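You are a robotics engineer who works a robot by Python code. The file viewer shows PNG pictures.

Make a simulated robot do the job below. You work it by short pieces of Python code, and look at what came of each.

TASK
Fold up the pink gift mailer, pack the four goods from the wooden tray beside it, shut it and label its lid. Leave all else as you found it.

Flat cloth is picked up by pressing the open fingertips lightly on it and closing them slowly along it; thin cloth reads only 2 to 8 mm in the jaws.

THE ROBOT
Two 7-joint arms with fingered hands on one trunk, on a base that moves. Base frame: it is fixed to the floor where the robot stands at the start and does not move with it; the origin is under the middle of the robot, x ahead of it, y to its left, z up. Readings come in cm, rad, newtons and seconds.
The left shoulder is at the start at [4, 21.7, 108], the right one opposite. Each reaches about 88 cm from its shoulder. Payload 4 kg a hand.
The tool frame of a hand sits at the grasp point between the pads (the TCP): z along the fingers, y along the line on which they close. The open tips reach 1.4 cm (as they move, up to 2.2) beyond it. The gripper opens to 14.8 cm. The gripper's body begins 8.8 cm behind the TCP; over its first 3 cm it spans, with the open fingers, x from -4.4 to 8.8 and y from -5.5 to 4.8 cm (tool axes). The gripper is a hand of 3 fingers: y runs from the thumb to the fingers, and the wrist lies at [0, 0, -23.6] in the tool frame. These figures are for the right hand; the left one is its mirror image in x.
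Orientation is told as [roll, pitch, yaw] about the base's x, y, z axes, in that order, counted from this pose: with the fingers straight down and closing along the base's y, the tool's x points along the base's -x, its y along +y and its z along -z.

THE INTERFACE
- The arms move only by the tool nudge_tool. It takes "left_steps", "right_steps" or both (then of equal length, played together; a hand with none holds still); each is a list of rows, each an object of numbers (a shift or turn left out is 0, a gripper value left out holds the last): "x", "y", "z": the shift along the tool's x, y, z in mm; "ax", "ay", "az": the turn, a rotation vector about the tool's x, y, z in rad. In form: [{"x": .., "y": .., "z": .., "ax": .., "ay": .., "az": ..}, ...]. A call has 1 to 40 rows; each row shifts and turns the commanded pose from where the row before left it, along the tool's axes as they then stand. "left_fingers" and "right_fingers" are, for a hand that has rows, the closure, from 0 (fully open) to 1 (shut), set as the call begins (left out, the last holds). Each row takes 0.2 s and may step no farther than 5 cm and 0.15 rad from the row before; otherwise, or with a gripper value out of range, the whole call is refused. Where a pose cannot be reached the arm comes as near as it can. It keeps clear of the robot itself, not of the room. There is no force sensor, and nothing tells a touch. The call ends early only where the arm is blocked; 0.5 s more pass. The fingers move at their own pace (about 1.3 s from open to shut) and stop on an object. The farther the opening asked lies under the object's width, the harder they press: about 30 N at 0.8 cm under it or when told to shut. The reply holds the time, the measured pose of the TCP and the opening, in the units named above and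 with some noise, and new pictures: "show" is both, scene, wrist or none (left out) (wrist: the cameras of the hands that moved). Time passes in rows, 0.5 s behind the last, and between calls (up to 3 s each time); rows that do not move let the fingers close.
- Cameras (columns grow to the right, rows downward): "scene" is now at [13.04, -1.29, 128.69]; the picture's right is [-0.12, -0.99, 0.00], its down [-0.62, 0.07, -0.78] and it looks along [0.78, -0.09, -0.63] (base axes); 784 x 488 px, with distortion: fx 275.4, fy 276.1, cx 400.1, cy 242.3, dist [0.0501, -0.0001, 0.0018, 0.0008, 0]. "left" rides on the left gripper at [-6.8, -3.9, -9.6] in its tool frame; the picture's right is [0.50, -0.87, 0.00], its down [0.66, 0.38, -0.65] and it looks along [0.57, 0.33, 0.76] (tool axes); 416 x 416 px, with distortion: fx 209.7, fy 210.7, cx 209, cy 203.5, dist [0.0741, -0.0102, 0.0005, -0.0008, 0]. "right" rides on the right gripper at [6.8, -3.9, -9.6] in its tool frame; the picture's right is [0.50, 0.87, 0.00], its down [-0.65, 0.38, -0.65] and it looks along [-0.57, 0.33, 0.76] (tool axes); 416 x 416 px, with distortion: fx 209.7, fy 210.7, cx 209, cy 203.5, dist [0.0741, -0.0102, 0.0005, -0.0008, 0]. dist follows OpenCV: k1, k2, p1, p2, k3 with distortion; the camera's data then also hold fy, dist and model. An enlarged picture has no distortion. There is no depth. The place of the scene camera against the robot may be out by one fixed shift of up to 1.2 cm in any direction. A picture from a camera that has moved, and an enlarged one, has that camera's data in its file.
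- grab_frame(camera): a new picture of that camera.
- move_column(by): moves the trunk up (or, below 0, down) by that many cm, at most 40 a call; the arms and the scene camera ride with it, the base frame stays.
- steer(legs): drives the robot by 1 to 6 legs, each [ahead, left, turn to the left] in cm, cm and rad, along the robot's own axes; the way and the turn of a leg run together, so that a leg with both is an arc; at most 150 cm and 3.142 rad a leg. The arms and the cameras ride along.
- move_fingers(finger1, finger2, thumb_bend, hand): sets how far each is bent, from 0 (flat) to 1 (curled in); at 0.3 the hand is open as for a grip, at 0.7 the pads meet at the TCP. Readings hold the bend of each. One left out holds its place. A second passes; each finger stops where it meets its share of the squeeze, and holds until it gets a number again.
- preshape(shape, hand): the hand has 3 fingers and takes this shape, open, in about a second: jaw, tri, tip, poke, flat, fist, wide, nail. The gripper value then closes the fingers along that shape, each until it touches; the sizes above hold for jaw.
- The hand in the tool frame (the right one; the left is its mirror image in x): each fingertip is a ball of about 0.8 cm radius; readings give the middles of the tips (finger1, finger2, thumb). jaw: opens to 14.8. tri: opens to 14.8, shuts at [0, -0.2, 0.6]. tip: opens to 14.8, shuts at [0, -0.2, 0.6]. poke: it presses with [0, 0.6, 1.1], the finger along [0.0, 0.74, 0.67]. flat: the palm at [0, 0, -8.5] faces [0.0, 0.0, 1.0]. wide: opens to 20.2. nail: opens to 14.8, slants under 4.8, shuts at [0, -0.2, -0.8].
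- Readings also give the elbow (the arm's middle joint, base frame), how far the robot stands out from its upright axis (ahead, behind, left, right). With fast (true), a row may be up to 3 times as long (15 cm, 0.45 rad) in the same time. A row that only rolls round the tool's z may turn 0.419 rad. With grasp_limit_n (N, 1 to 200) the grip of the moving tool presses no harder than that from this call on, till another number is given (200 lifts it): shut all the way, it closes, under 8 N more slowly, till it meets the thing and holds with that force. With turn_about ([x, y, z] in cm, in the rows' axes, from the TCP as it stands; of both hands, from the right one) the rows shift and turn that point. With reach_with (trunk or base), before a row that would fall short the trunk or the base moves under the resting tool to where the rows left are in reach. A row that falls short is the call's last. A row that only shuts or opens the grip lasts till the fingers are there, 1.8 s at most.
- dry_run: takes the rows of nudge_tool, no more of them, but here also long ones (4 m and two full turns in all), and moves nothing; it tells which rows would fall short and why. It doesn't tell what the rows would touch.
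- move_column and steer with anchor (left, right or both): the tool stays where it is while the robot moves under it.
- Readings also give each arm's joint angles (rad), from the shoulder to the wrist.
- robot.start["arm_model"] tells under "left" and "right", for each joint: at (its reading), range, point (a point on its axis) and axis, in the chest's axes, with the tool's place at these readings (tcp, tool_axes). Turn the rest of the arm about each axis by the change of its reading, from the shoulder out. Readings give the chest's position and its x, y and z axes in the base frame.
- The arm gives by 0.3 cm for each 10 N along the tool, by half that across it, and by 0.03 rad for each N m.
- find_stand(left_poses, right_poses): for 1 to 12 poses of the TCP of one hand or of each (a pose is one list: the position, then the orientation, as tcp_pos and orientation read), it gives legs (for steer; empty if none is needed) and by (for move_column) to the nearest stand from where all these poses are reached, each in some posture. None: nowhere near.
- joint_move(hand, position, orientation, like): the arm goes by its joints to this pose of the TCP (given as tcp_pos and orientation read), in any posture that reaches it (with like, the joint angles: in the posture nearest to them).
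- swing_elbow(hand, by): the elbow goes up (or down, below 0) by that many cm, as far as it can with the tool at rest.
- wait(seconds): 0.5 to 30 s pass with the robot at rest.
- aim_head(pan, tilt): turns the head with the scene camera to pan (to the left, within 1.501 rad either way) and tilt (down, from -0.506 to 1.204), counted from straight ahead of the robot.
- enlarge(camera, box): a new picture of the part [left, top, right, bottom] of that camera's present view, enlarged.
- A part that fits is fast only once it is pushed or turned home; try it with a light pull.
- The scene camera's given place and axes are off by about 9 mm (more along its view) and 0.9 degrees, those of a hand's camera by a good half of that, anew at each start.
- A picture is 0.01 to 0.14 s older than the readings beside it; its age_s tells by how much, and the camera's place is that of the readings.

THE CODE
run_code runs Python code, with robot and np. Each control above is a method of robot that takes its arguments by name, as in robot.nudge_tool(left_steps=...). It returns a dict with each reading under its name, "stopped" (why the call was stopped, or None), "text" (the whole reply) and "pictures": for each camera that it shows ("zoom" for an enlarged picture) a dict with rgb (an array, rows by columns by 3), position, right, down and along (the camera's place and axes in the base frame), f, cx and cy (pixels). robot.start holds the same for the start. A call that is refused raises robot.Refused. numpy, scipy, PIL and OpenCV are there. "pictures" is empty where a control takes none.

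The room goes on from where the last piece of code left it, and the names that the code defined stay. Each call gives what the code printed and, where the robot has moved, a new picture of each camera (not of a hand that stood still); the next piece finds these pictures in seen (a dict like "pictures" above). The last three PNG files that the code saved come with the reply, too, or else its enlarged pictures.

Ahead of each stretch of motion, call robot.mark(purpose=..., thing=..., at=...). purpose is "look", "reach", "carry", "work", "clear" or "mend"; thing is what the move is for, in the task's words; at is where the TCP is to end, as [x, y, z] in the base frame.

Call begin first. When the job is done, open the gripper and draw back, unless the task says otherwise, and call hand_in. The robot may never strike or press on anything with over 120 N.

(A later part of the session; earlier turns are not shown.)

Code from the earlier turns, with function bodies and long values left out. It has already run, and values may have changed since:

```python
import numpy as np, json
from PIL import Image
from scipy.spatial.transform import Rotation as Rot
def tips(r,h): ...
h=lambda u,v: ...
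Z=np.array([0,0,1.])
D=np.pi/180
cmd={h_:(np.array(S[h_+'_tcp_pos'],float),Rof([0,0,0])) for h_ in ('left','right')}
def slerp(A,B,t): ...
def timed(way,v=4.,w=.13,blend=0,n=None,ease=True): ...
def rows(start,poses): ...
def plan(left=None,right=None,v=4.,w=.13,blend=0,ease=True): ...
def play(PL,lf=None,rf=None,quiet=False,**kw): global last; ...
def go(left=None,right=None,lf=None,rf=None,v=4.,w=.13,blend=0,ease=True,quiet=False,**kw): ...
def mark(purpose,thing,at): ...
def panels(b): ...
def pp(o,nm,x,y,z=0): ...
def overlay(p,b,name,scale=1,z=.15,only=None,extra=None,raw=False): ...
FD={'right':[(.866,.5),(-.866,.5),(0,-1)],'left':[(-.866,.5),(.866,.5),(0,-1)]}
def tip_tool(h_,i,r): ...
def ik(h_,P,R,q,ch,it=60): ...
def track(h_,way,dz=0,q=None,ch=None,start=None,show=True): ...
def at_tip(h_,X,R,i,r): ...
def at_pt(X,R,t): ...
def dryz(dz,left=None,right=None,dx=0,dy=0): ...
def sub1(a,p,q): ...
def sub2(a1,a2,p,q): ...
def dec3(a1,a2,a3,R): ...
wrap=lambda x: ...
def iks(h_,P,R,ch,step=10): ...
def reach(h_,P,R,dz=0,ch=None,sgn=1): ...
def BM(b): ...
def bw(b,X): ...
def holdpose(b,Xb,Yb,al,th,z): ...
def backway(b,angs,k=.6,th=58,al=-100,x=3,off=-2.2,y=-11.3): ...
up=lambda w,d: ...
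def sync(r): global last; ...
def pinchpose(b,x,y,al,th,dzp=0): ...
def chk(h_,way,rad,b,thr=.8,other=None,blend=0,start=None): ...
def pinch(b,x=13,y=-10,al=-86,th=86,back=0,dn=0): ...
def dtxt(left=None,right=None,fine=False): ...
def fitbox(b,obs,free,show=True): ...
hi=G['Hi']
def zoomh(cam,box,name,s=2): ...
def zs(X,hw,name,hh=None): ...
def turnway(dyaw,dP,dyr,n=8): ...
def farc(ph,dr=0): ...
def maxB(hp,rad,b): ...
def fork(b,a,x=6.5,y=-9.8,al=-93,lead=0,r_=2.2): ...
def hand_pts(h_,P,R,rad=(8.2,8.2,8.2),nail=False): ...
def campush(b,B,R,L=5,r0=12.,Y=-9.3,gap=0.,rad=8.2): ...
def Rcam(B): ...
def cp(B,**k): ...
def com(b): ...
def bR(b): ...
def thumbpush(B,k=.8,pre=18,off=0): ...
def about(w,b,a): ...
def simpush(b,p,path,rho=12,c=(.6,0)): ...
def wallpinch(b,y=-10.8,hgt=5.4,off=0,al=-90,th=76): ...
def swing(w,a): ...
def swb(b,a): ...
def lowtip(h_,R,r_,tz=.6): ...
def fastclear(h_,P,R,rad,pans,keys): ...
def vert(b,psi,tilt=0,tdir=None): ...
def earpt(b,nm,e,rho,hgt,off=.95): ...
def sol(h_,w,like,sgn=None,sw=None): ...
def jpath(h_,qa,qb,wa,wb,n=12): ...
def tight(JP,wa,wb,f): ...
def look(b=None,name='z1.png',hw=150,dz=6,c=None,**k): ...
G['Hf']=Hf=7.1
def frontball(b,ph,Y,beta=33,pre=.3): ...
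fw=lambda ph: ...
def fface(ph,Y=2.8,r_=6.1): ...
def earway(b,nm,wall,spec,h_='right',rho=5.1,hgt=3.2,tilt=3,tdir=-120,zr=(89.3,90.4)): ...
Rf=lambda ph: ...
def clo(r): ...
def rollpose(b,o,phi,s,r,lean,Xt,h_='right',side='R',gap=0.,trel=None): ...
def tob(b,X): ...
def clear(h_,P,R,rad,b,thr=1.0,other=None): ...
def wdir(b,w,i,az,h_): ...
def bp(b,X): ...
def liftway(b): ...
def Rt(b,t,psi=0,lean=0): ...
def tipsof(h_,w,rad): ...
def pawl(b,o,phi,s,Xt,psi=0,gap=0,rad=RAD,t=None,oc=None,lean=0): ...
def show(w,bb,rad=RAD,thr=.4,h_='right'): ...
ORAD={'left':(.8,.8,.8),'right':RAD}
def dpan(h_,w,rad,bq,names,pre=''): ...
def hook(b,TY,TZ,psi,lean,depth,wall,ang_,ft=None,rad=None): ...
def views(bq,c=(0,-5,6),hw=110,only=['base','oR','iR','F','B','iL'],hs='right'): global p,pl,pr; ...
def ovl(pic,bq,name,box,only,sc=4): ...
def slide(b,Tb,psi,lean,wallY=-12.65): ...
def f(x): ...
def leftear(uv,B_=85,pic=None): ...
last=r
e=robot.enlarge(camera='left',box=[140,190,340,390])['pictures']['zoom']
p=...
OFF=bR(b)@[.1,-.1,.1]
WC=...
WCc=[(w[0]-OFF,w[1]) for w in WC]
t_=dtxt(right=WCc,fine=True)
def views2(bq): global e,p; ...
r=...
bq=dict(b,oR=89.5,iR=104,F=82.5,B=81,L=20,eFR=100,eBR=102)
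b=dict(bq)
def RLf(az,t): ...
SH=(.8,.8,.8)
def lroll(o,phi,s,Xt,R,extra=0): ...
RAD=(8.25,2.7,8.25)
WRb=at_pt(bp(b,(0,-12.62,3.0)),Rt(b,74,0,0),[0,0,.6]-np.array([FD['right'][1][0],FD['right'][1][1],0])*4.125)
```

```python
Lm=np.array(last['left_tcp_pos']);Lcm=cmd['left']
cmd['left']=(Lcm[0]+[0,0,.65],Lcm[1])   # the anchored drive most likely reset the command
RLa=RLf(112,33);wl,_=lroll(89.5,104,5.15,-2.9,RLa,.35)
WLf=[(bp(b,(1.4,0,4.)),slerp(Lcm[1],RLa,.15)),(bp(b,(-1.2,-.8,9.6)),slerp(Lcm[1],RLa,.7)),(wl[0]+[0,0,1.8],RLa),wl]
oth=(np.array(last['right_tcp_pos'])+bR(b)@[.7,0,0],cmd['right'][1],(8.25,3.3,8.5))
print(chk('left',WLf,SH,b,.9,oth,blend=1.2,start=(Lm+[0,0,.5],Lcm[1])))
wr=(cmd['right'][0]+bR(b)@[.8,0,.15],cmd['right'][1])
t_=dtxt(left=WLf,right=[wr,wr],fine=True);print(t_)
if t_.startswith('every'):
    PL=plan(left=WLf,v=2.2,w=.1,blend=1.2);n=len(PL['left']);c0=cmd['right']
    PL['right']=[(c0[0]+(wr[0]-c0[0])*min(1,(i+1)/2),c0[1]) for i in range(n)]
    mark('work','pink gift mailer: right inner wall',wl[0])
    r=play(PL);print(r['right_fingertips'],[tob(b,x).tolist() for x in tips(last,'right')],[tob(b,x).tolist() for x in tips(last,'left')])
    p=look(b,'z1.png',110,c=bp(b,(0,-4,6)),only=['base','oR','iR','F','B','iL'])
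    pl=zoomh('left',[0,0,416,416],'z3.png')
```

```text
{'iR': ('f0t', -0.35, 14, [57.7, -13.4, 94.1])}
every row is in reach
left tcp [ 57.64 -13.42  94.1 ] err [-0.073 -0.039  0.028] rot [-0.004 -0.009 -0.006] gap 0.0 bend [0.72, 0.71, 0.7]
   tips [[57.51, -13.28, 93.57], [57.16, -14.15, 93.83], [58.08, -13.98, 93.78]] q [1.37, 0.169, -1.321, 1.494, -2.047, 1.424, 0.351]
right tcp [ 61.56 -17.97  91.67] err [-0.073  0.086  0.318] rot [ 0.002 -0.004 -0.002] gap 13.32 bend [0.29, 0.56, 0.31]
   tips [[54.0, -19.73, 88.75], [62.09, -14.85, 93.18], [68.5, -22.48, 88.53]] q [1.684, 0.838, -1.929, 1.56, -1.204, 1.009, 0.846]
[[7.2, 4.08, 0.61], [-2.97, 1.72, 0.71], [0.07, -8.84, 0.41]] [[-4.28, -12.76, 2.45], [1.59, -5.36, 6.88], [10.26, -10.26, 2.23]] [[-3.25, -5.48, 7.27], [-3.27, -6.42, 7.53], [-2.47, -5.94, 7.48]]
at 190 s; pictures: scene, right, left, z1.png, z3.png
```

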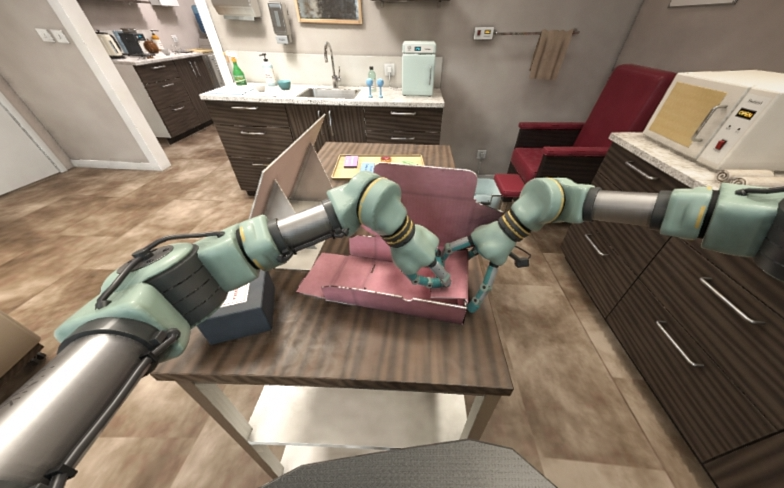

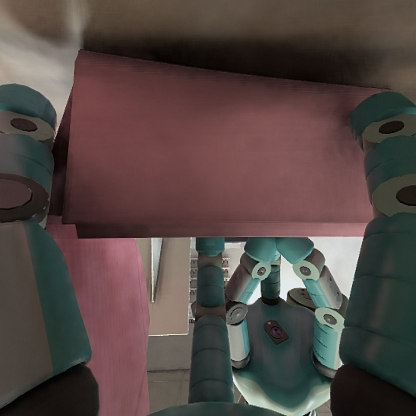

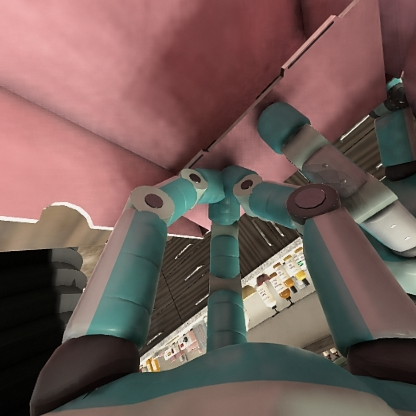

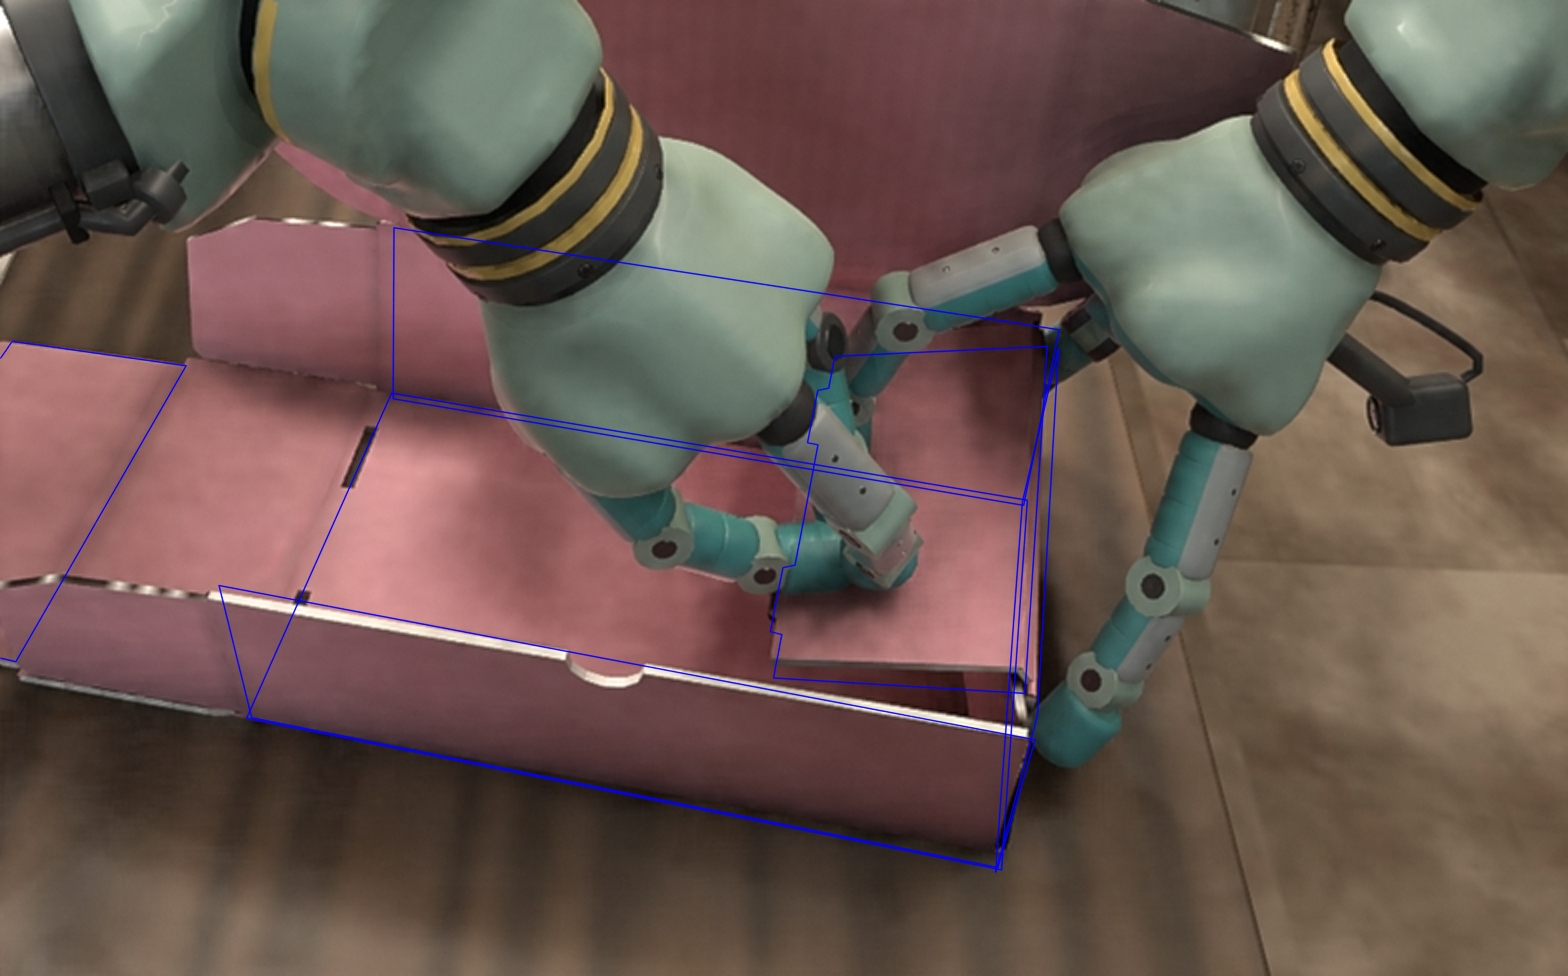

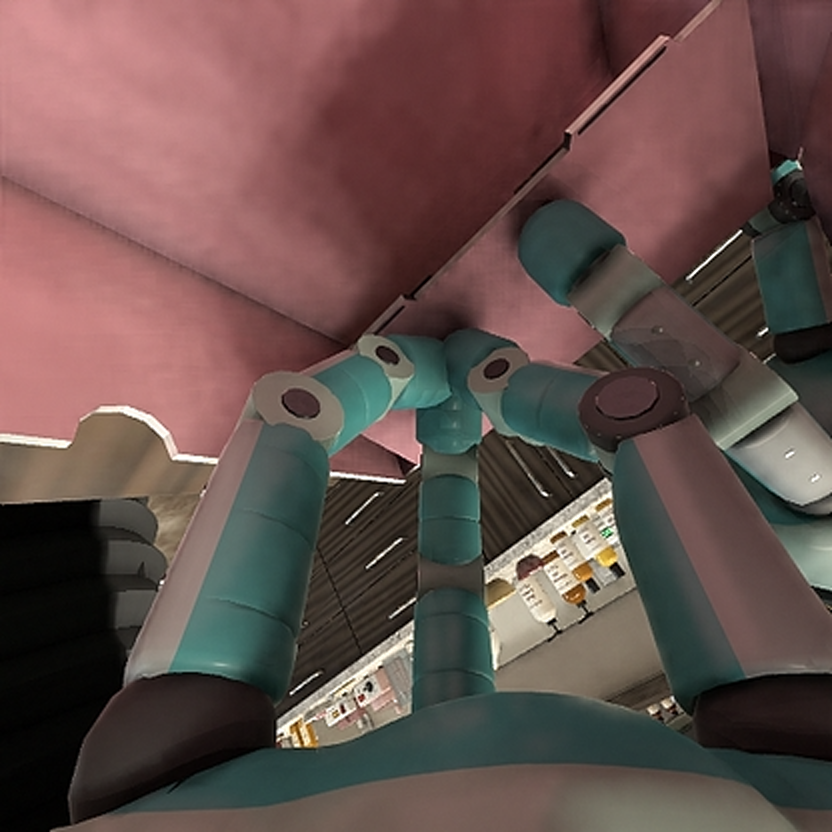

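```python
b['y']+=.1;b['x']+=.04;BOX=dict(b)
RAD=(8.25,2.7,8.4)
def backpose(t,psi,X,Y,z,lean=0): return at_pt(bp(b,(X,Y,z)),Rt(b,t,psi,lean),[0,0,.6]-np.array([FD['right'][1][0],FD['right'][1][1],0])*4.125)
X_=4.
while dpan('right',backpose(66,11.2,X_,-11.6,3.7),RAD,dict(b,B=88),['B'],'f2')>0: X_-=.03
wr2=backpose(66,11.2,X_,-11.6,3.7);show(wr2,dict(b,B=87,L=23,oR=88,iR=110),RAD)
LW=[lroll(o,phi,5.25,X,RLf(az,t),ex)[0] for o,phi,X,az,t,ex in ((89,108,-2.9,112,33,.5),(88,121,-2.6,109,35,.6),(88,136,-2.3,106,37,.6))]
print([tob(b,w[0]).tolist() for w in LW])
PL={'left':plan(left=LW[:1],v=.6,w=.1)['left']};n1=len(PL['left'])
pr_=plan(right=[wr2],v=1.,w=.11)['right'];pl2=timed([LW[0]]+LW[1:],.55,.1,.3)
PL['left']+=[LW[0]]*(len(pr_)-1)+pl2
PL['right']=[cmd['right']]*(n1-1)+pr_+[wr2]*len(pl2)
print(len(PL['left']),len(PL['right']))
t_=robot.dry_run(left_steps=rows(cmd['left'],PL['left']),right_steps=rows(cmd['right'],PL['right']))['text'];print(t_[:60])
if t_.startswith('every'):
    r=play(PL);print(r['right_fingertips'],[tob(b,x).tolist() for x in tips(last,'right')],[tob(b,x).tolist() for x in tips(last,'left')])
    p=look(dict(b,oR=88,iR=135,B=86),'z1.png',80,c=bp(b,(0,-7,6)),only=['base','oR','iR','F','B','iL'])
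    pl=zoomh('left',[0,0,416,416],'z3.png')
```

```text
[[-5.4, -13.0, 3.7], [1.1, -8.9, 9.9], [8.7, -10.2, 3.6]] {'B': ('f2t', -0.08), 'eBR': ('f2d', -0.02), 'oR': ('f2d', 0.22)}
[[-3.02, -5.55, 7.22], [-2.71, -6.02, 5.88], [-2.4, -6.63, 4.66]]
16 16
every row is in reach
left fingertips at the last pose, as n
left tcp [ 57.96 -14.58  91.13] err [ 0.015 -0.034  0.171] rot [-0.003 -0.008 -0.011] gap 0.0 bend [0.72, 0.71, 0.7]
   tips [[57.84, -14.46, 90.59], [57.45, -15.39, 91.0], [58.34, -15.2, 90.85]] q [1.295, 0.152, -1.309, 1.398, -1.97, 1.356, 0.145]
right tcp [ 60.12 -19.52  93.96] err [-0.016 -0.031 -0.052] rot [-0.007 -0.     0.001] gap 13.17 bend [0.29, 0.6, 0.31]
   tips [[52.9, -19.54, 89.88], [60.58, -18.03, 96.08], [67.21, -22.03, 89.93]] q [1.323, 1.018, -1.58, 1.517, -0.761, 1.011, 0.309]
[[7.2, 4.08, 0.61], [-2.33, 1.09, 0.53], [-0.03, -8.52, 0.44]] [[-5.38, -13.07, 3.58], [1.29, -8.97, 9.78], [8.9, -10.4, 3.63]] [[-2.53, -6.58, 4.29], [-2.57, -7.59, 4.7], [-1.8, -7.1, 4.55]]
at 194 s; pictures: scene, right, left, z1.png, z3.png
```

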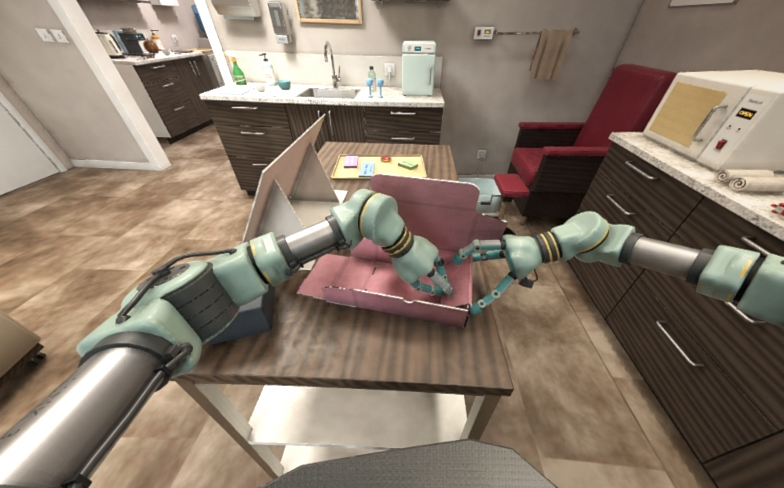

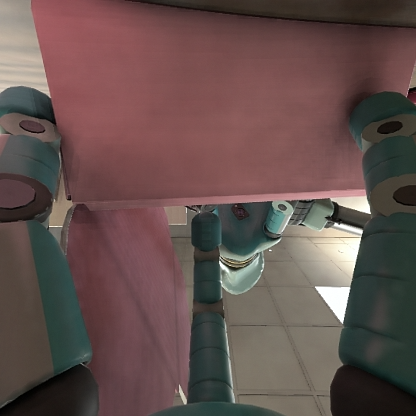

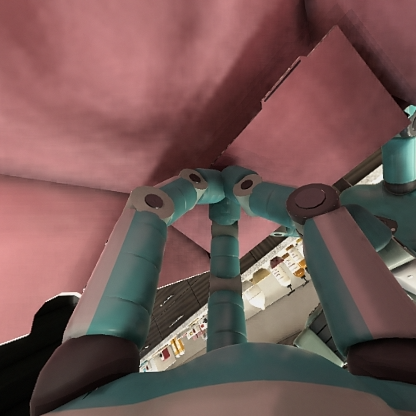

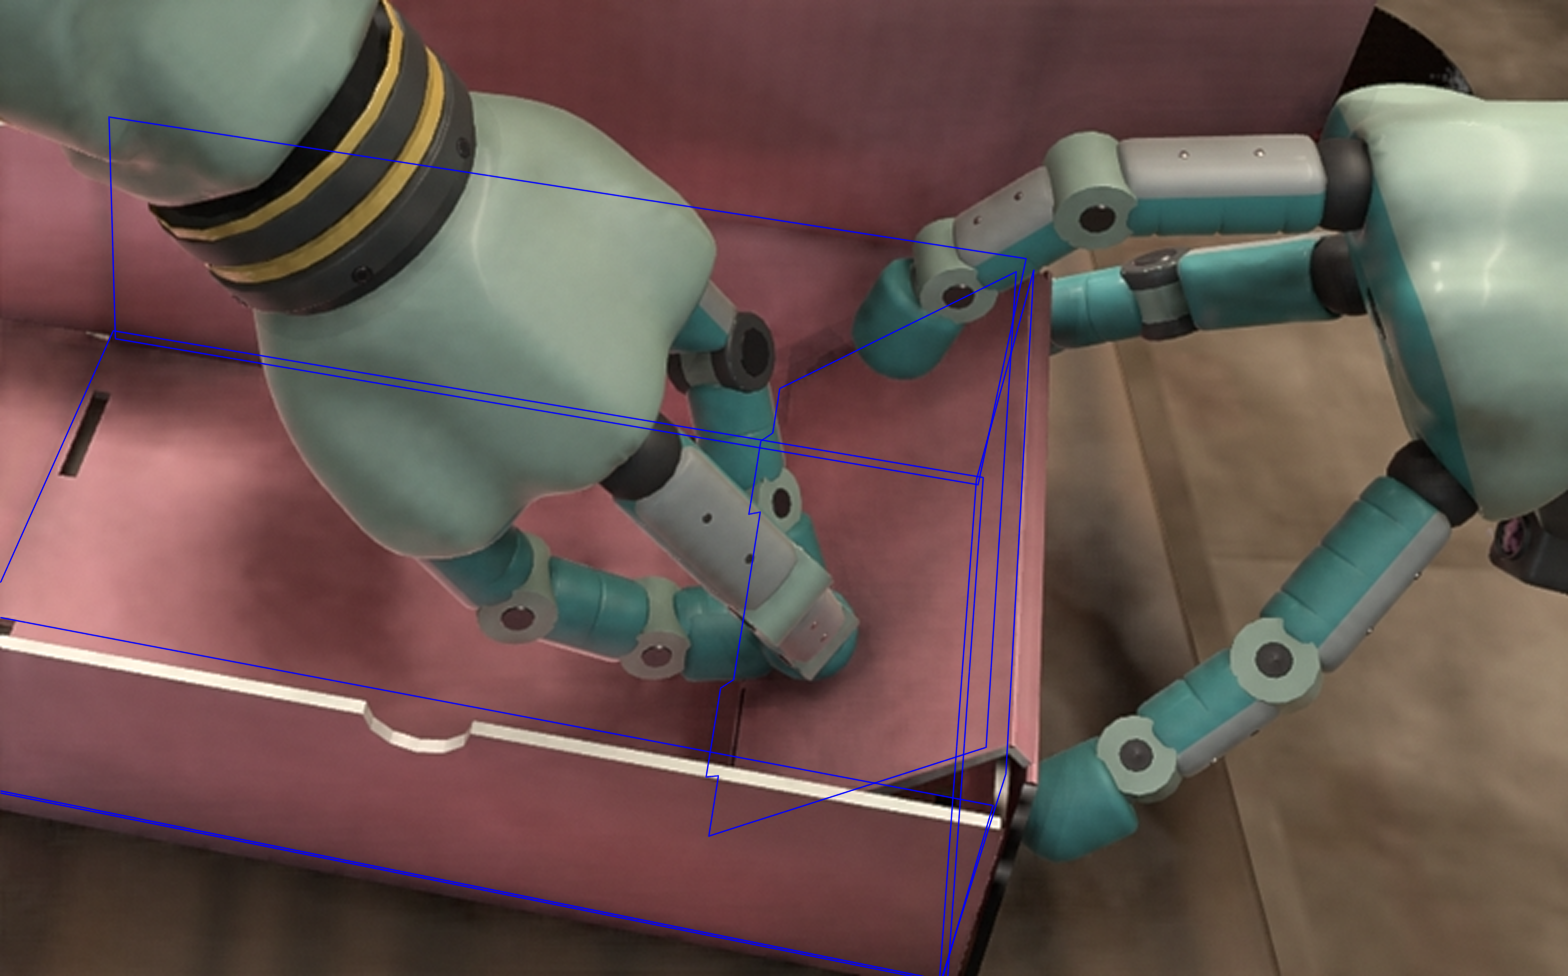

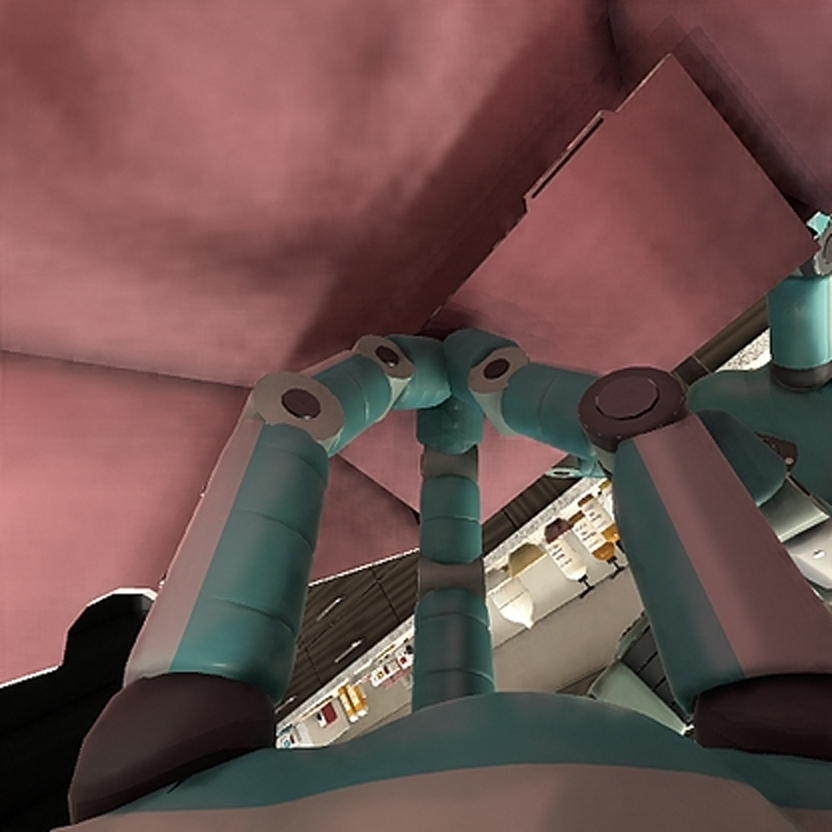

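```python
pw=zs(bp(b,(0,3,4)),160,'z2.png');overlay(pw,dict(b,oR=86,iR=138,B=87,F=80,L=23),'z2.png',2)
pr=zoomh('right',[0,0,416,416],'z3.png');overlay(pr,dict(b,oR=86,iR=138,B=87,F=80),'z3.png',2,z=-.15,only=['oR'])
```

```text
at 194 s; pictures: z2.png, z3.png
```

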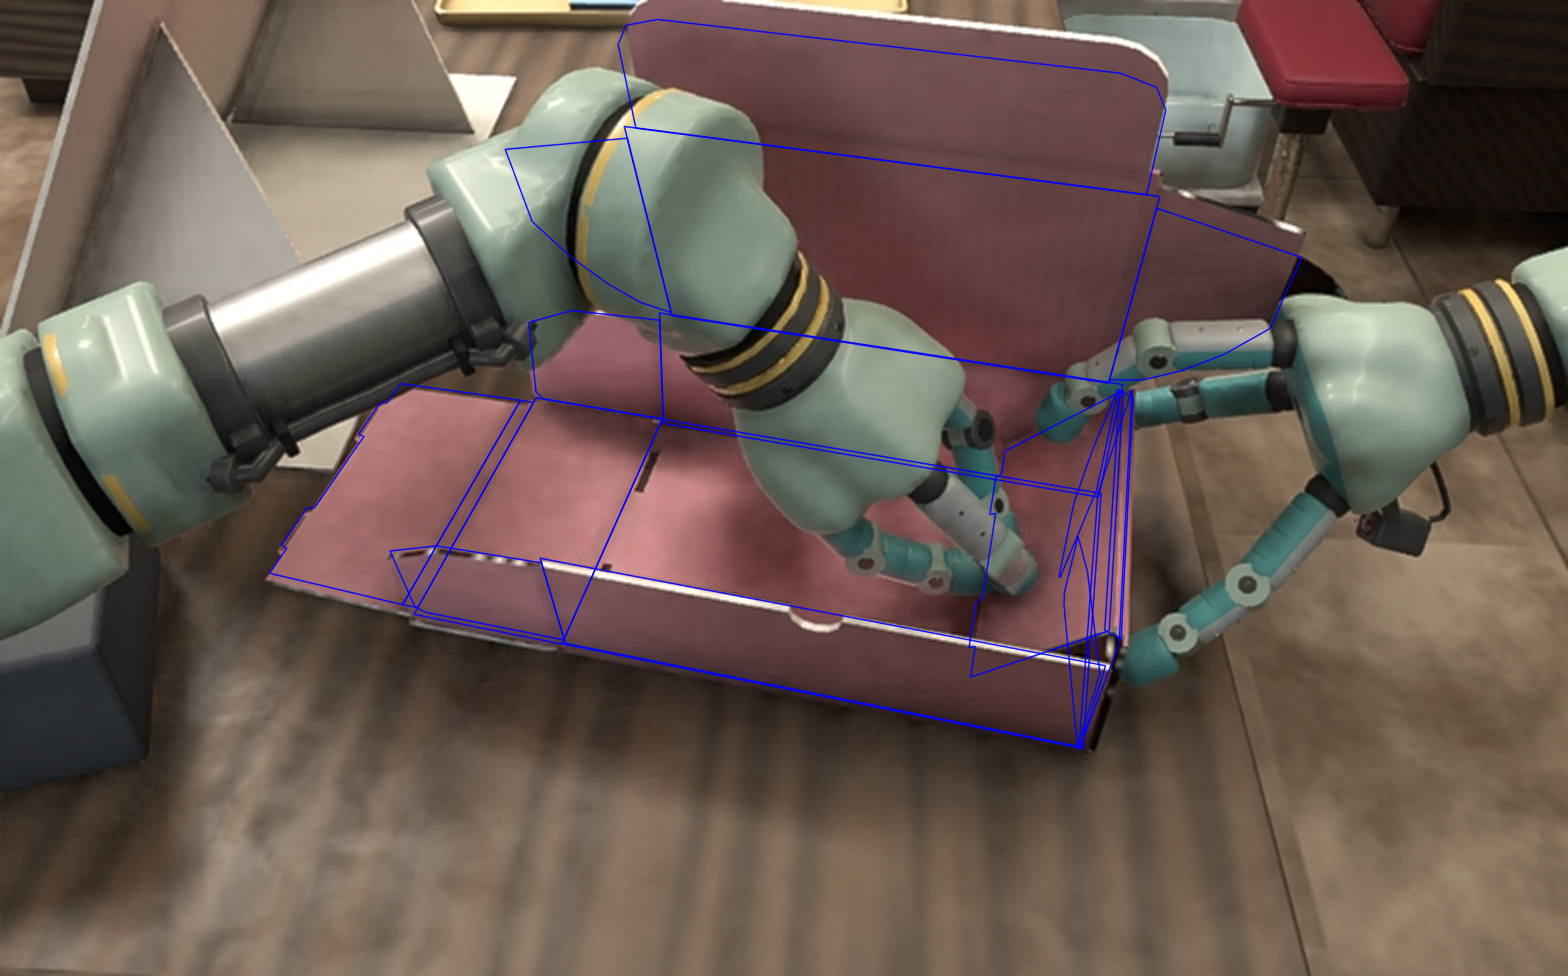

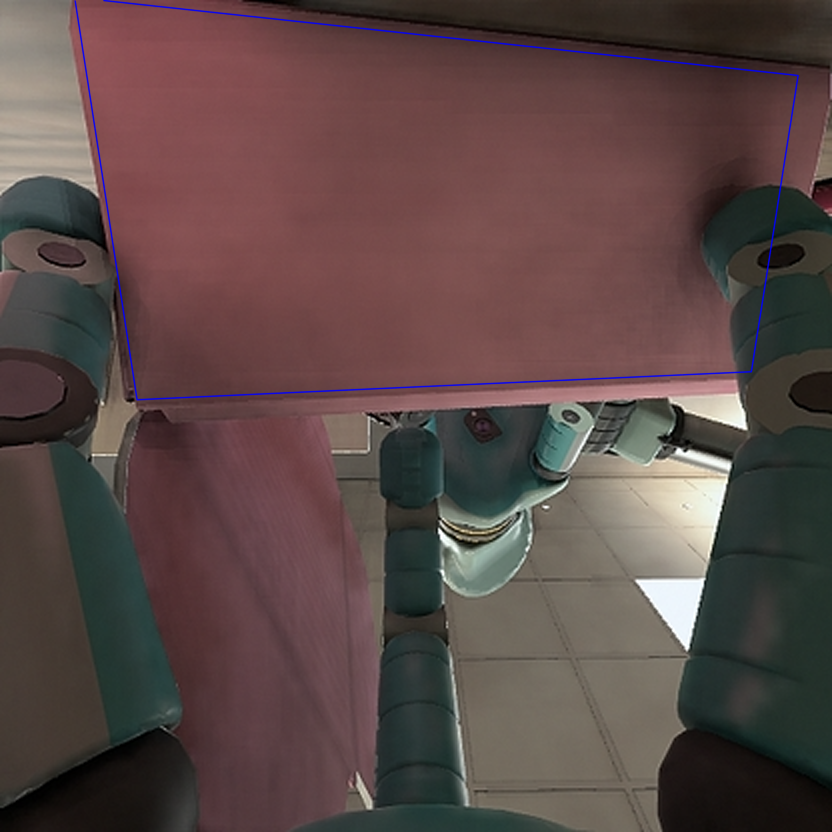

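```python
bb=fitbox(dict(b,oR=86,iR=138,B=87,F=80),[(pw,'iL',hi,7.03,h(267,579)),(pw,'F',Hf,11.45,h(1107,665),0),(pw,'F',Hf,-11.45,h(543,565),0),(pw,'base',5.35,11.1,h(654,452)),(pw,'base',2.7,11.1,h(640,491))],['x','y','yaw','F'])
b=dict(b,x=bb['x'],y=bb['y'],yaw=bb['yaw'],L=18);BOX=dict(b)
RW=[backpose(66,6,2.0,-12.2,3.6),backpose(66,0,1.9,-13.05,3.5),backpose(66,0,0,-12.85,3.4)]
for w in RW: show(w,dict(b,B=84,F=80,oR=87,iR=138),RAD,.5)
LW=[lroll(o,phi,s_,X,RLf(az,t),ex)[0] for o,phi,s_,X,az,t,ex in ((88,150,5.3,-2.,105,39,.6),(89,165,5.3,-1.8,104,41,.8),(90,180,5.2,-1.7,104,42,1.0))]
print([tob(b,w[0]).tolist() for w in LW],tob(b,cmd['left'][0]))
for w,phi in zip(LW,(150,165,180)): print(clear('left',*w,SH,dict(b,oR=90,iR=phi,F=84,B=84),.5,(*RW[-1],RAD)))
pr_=plan(right=RW,v=1.,w=.1,blend=.3)['right'];pl2=timed([cmd['left']]+LW,.55,.1,.3)
PL={'left':[cmd['left']]*(len(pr_)-1)+pl2,'right':pr_+[RW[-1]]*(len(pl2)-1)}
t_=robot.dry_run(left_steps=rows(cmd['left'],PL['left']),right_steps=rows(cmd['right'],PL['right']))['text'];print(t_[:60])
if t_.startswith('every'):
    mark('work','pink gift mailer: right inner wall',LW[-1][0])
    r=play(PL);print(r['text'][-400:]);print(r['right_fingertips'],[tob(b,x).tolist() for x in tips(last,'right')],[tob(b,x).tolist() for x in tips(last,'left')])
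    p=look(dict(b,oR=90,iR=180,B=86,F=85),'z1.png',80,c=bp(b,(0,-7,6)),only=['base','oR','iR','F','B','iL'])
    pl=zoomh('left',[0,0,416,416],'z3.png')
```

```text
{'x': 62.39, 'y': -9.17, 'yaw': -19.72, 'F': 81.06} res [-0.2  0.7  1.   0.3 -1.2 -0.8  0.4  0.4 -0.  -1.3]
[[-5.1, -13.0, 3.6], [1.7, -9.4, 9.8], [9.2, -11.5, 3.5]] {'B': ('f2t', 0.23), 'eBR': ('f2t', 0.23), 'oR': ('f0t', 0.26)}
[[-5.2, -13.0, 3.5], [1.9, -10.3, 9.7], [9.2, -13.1, 3.4]] {'oR': ('f0t', 0.36)}
[[-7.1, -12.8, 3.4], [-0.0, -10.1, 9.6], [7.3, -12.9, 3.3]] {'oR': ('f0t', 0.17)}
[[-2.1, -7.38, 3.67], [-1.9, -8.59, 2.76], [-1.8, -10.0, 2.4]] [-2.38 -6.56  4.66]
{'iR': ('f1t', -0.64)}
{'eFR': ('f1t', 0.08), 'iR': ('f1t', -0.83)}
{'base': ('f0t', 0.46), 'eFR': ('f2d', -0.86), 'eBR': ('f2m', 0.34), 'oR': ('f1t', -0.25), 'sR': ('f1p', -0.16), 'iR': ('f1t', -0.9)}
every row is in reach
left fingertips at the last pose, as n
left tcp [ 58.07 -16.87  89.69] err [0.742 1.112 0.994] rot [-0.001 -0.015  0.008] gap 0.0 bend [0.72, 0.71, 0.7]
   tips [[58.0, -16.83, 89.17], [57.67, -17.55, 89.65], [58.47, -17.51, 89.36]] q [1.225, 0.11, -1.278, 1.335, -1.951, 1.274, 0.099]
right tcp [ 58.14 -21.04  93.44] err [-0.301 -0.836 -0.272] rot [-0.033  0.004 -0.   ] gap 13.43 bend [0.29, 0.6, 0.31]
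   tips [[50.92, -19.78, 89.44], [58.87, -19.61, 95.52], [64.84, -25.25, 89.38]] q [1.311, 1.155, -1.607, 1.74, -0.764, 0.707, 0.539]
1]
left joints allow a turn about the tool's z of: [3.142, -3.316]
right joints allow a turn about the tool's z of: [3.316, -3.84]
trunk travel left (down, up): [-32.9, 17.7]
robot x, y, heading: [5.99, 0.23, -0.002]
stands out: [62.4, 27.6, 30.0, 60.6]
chest position: [6.41, -0.06, 115.87]
chest axes: [[1.0, 0.0002, -0.0026], [-0.0002, 1.0, 0.0], [0.0026, 0.0, 1.0]]
head pan, tilt: [-0.117, 0.67]
[[7.17, 4.23, 0.6], [-2.33, 1.09, 0.53], [0.0, -8.89, 0.26]] [[-7.22, -13.85, 3.14], [0.21, -11.01, 9.22], [7.73, -14.32, 3.08]] [[-1.56, -8.69, 2.87], [-1.62, -9.49, 3.35], [-0.89, -9.18, 3.06]]
at 198 s; pictures: scene, right, left, z1.png, z3.png
```

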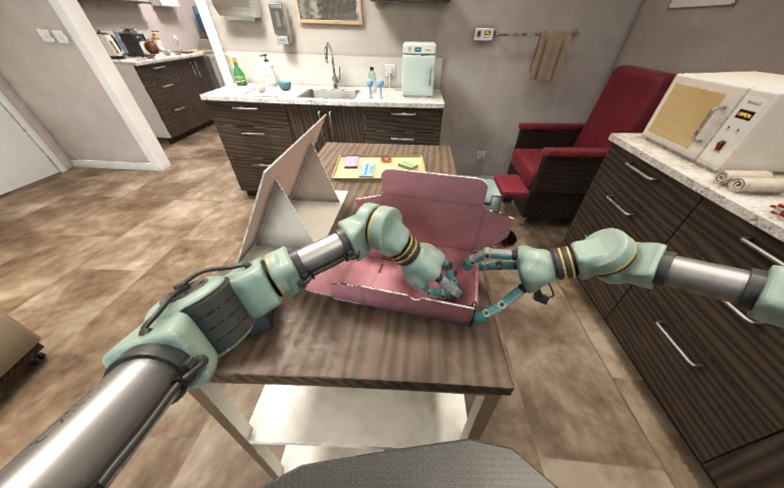

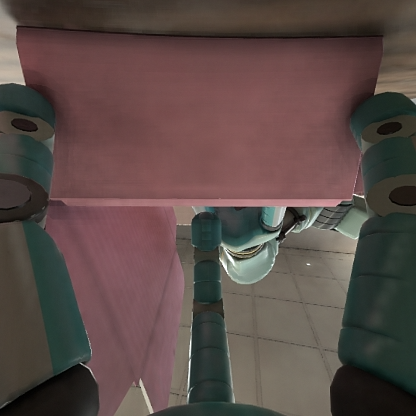

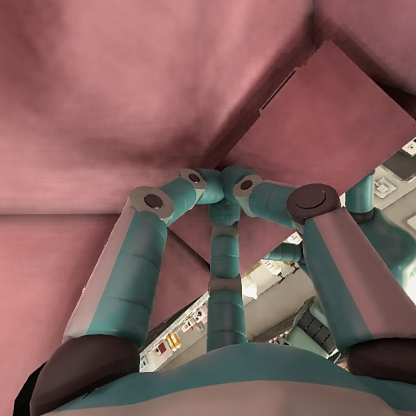

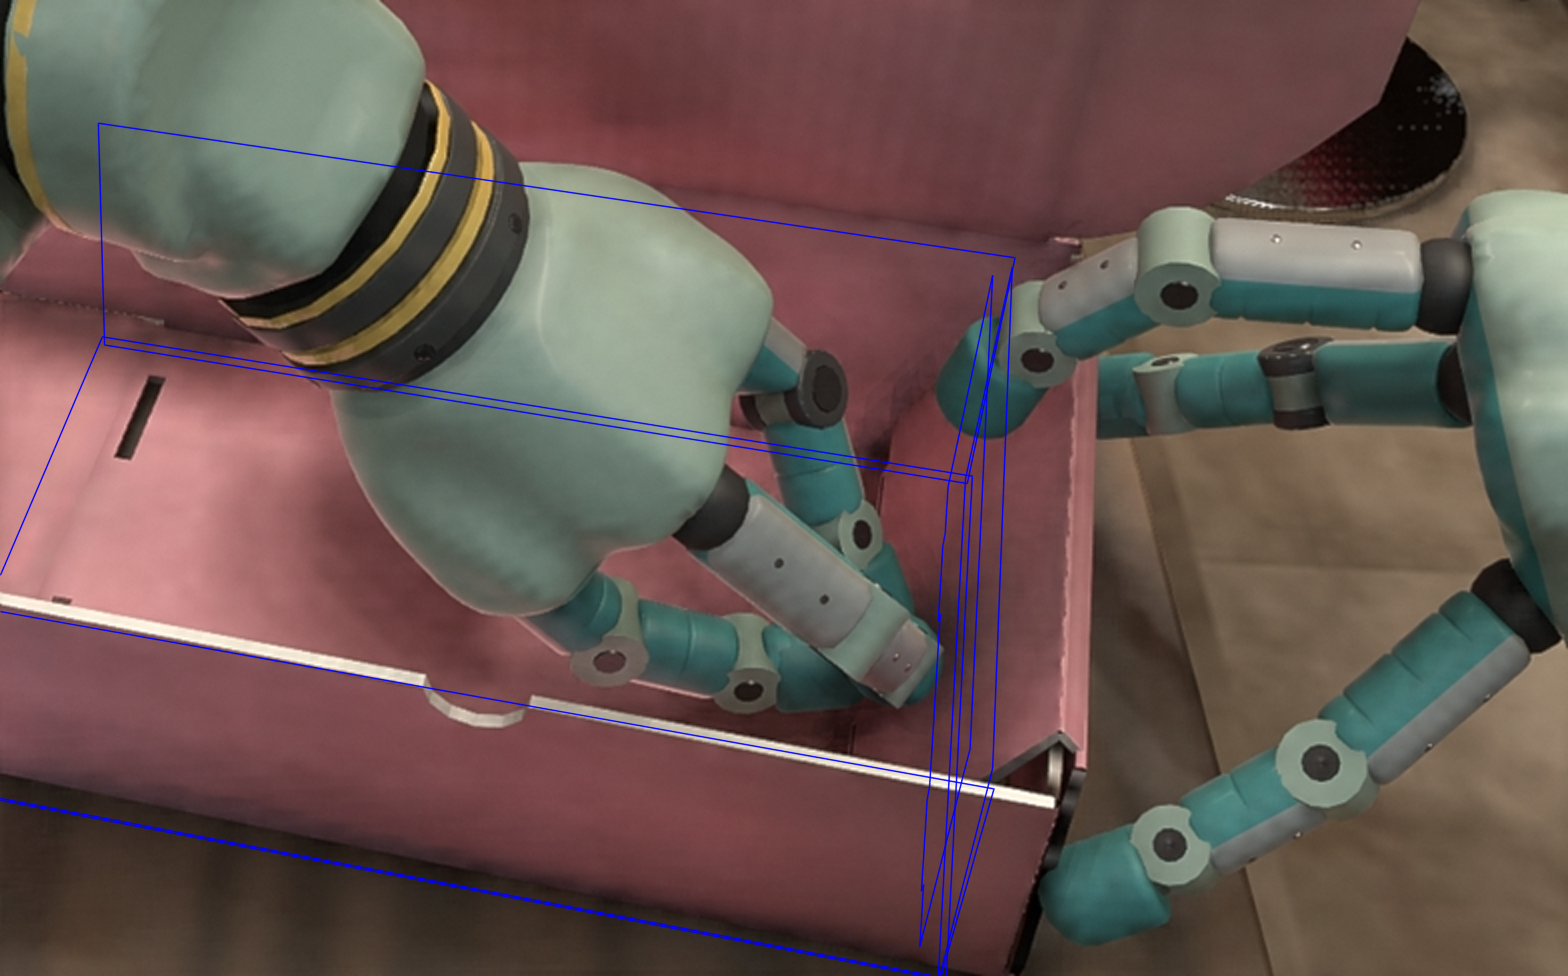

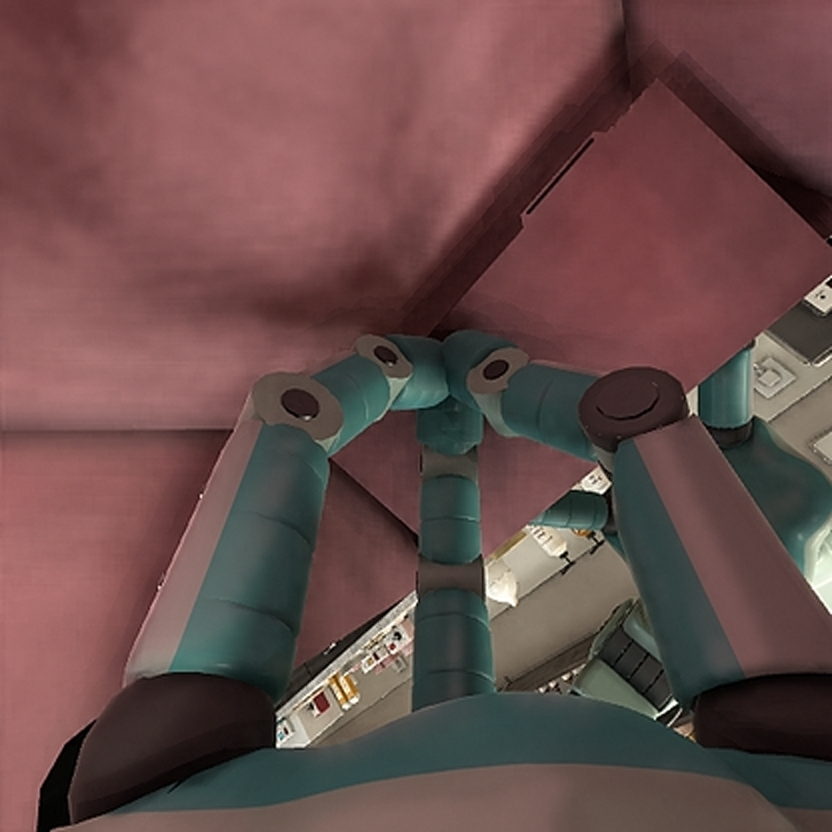

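```python
def RL2(az,t,faz):
    w=np.array((np.sin(t*D)*np.cos(az*D),np.sin(t*D)*np.sin(az*D),np.cos(t*D)))
    Q=Rot.from_rotvec(np.cross(Z,w)/np.linalg.norm(np.cross(Z,w))*t*D).as_matrix()
    return wdir(b,w,1,Q@[np.cos(faz*D),np.sin(faz*D),0],'left')
def lroll2(o,phi,s,Xt,R,extra=0,idx=(0,2)):
    bb_=dict(b,oR=o,iR=phi);O=panels(bb_);n=-O['iR'][0][:3,2];X=pp(O,'iR',s,Xt,-.15)
    tp=np.array([R@tip_tool('left',i,.8) for i in idx]);d=(tp@n).min()
    return (X+n*(.8-d-extra)-R@[0,0,.6]+n*(R@[0,0,.6]@n),R),bb_
LR=(.8,8.2,.8)
for phi,X,az,t,faz in ((100,-3.3,108,33,208),(115,-2.5,104,35,205),(135,-2.,102,38,203),(160,-2,100,41,202),(180,-2,100,43,202)):
    w,bb_=lroll2(88,phi,5.2,X,RL2(az,t,faz))
    print(phi,[tob(b,x).round(1).tolist() for x in tipsof('left',w,LR)],reach('left',*w)[:36],clear('left',*w,LR,dict(bb_,B=88,F=80 if phi==100 else 89,L=19,eFR=90,eBR=90),.7,(*wr2,RAD)))
```

```text
100 [[-3.2, -5.2, 7.8], [-10.6, -9.6, 9.0], [-2.6, -6.2, 8.5]] d=53 sw [0, 150] best 90 mg 0.58 q [ {'iR': ('f0t', -0.0), 'lid': ('cam', 0.26)}
115 [[-2.4, -5.3, 6.1], [-10.0, -9.2, 7.4], [-1.9, -6.3, 6.9]] d=54 sw [0, 150] best 90 mg 0.56 q [ {'iR': ('f0t', 0.0), 'lid': ('cam', -0.47)}
135 [[-1.9, -6.0, 4.1], [-9.6, -9.6, 5.6], [-1.4, -7.0, 5.0]] d=55 sw [30, 150] best 90 mg 0.55 q  {'iR': ('f2t', 0.0), 'lid': ('cam', -0.49)}
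160 [[-1.9, -7.5, 2.4], [-9.7, -10.7, 4.0], [-1.4, -8.4, 3.3]] d=56 sw [20, 150] best 90 mg 0.53 q  {'F': ('f1p', 0.24), 'iR': ('f2t', -0.0), 'lid': ('cam', -0.06), 'hand': ('f2p', 0.62)}
180 [[-1.8, -9.0, 1.5], [-9.7, -12.2, 3.2], [-1.4, -9.9, 2.4]] d=56 sw [20, 150] best 90 mg 0.51 q  {'base': ('f0t', 0.55), 'F': ('f1p', -0.44), 'eFR': ('f2t', 0.57), 'iR': ('f2t', -0.0), 'lid': ('cam', 0.35), 'hand': ('f2p', 0.49)}
at 198 s; pictures: none, as the robot has not moved
```

```python
import inspect
bq=dict(b,oR=88,iR=150,F=80,B=81)
views(bq,c=(0,-3,6),hw=130)
print(last['text'])
print({k:(np.round(v[0],2),) for k,v in cmd.items()})
```

```text
clock: 197.5
left_tcp_pos: [58.07, -16.87, 89.69]
left_orientation: [-0.437, 0.608, 0.81]
left_finger_gap: 0.0
left_shape: jaw
left_bend: [0.72, 0.71, 0.7]
left_fingertips: [[-0.28, 0.26, 0.36], [0.61, 0.04, 0.51], [-0.03, -0.5, 0.65]]
left_joint angles: [1.225, 0.11, -1.278, 1.335, -1.951, 1.274, 0.099]
left_elbow: [44.86, 23.0, 104.55]
right_tcp_pos: [58.14, -21.04, 93.44]
right_orientation: [0.794, -0.899, 0.308]
right_finger_gap: 13.43
right_shape: fingers
right_bend: [0.29, 0.6, 0.31]
right_fingertips: [[7.17, 4.23, 0.6], [-2.33, 1.09, 0.53], [0.0, -8.89, 0.26]]
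right_joint angles: [1.311, 1.155, -1.607, 1.74, -0.764, 0.707, 0.539]
right_elbow: [26.97, -53.44, 111.51]
left joints allow a turn about the tool's z of: [3.142, -3.316]
right joints allow a turn about the tool's z of: [3.316, -3.84]
trunk travel left (down, up): [-32.9, 17.7]
robot x, y, heading: [5.99, 0.23, -0.002]
stands out: [62.4, 27.6, 30.0, 60.6]
chest position: [6.41, -0.06, 115.87]
chest axes: [[1.0, 0.0002, -0.0026], [-0.0002, 1.0, 0.0], [0.0026, 0.0, 1.0]]
head pan, tilt: [-0.117, 0.67]
{'left': (array([ 57.33, -17.98,  88.7 ]),), 'right': (array([ 58.44, -20.2 ,  93.71]),)}
at 198 s; pictures: z1.png, z2.png, z3.png
```

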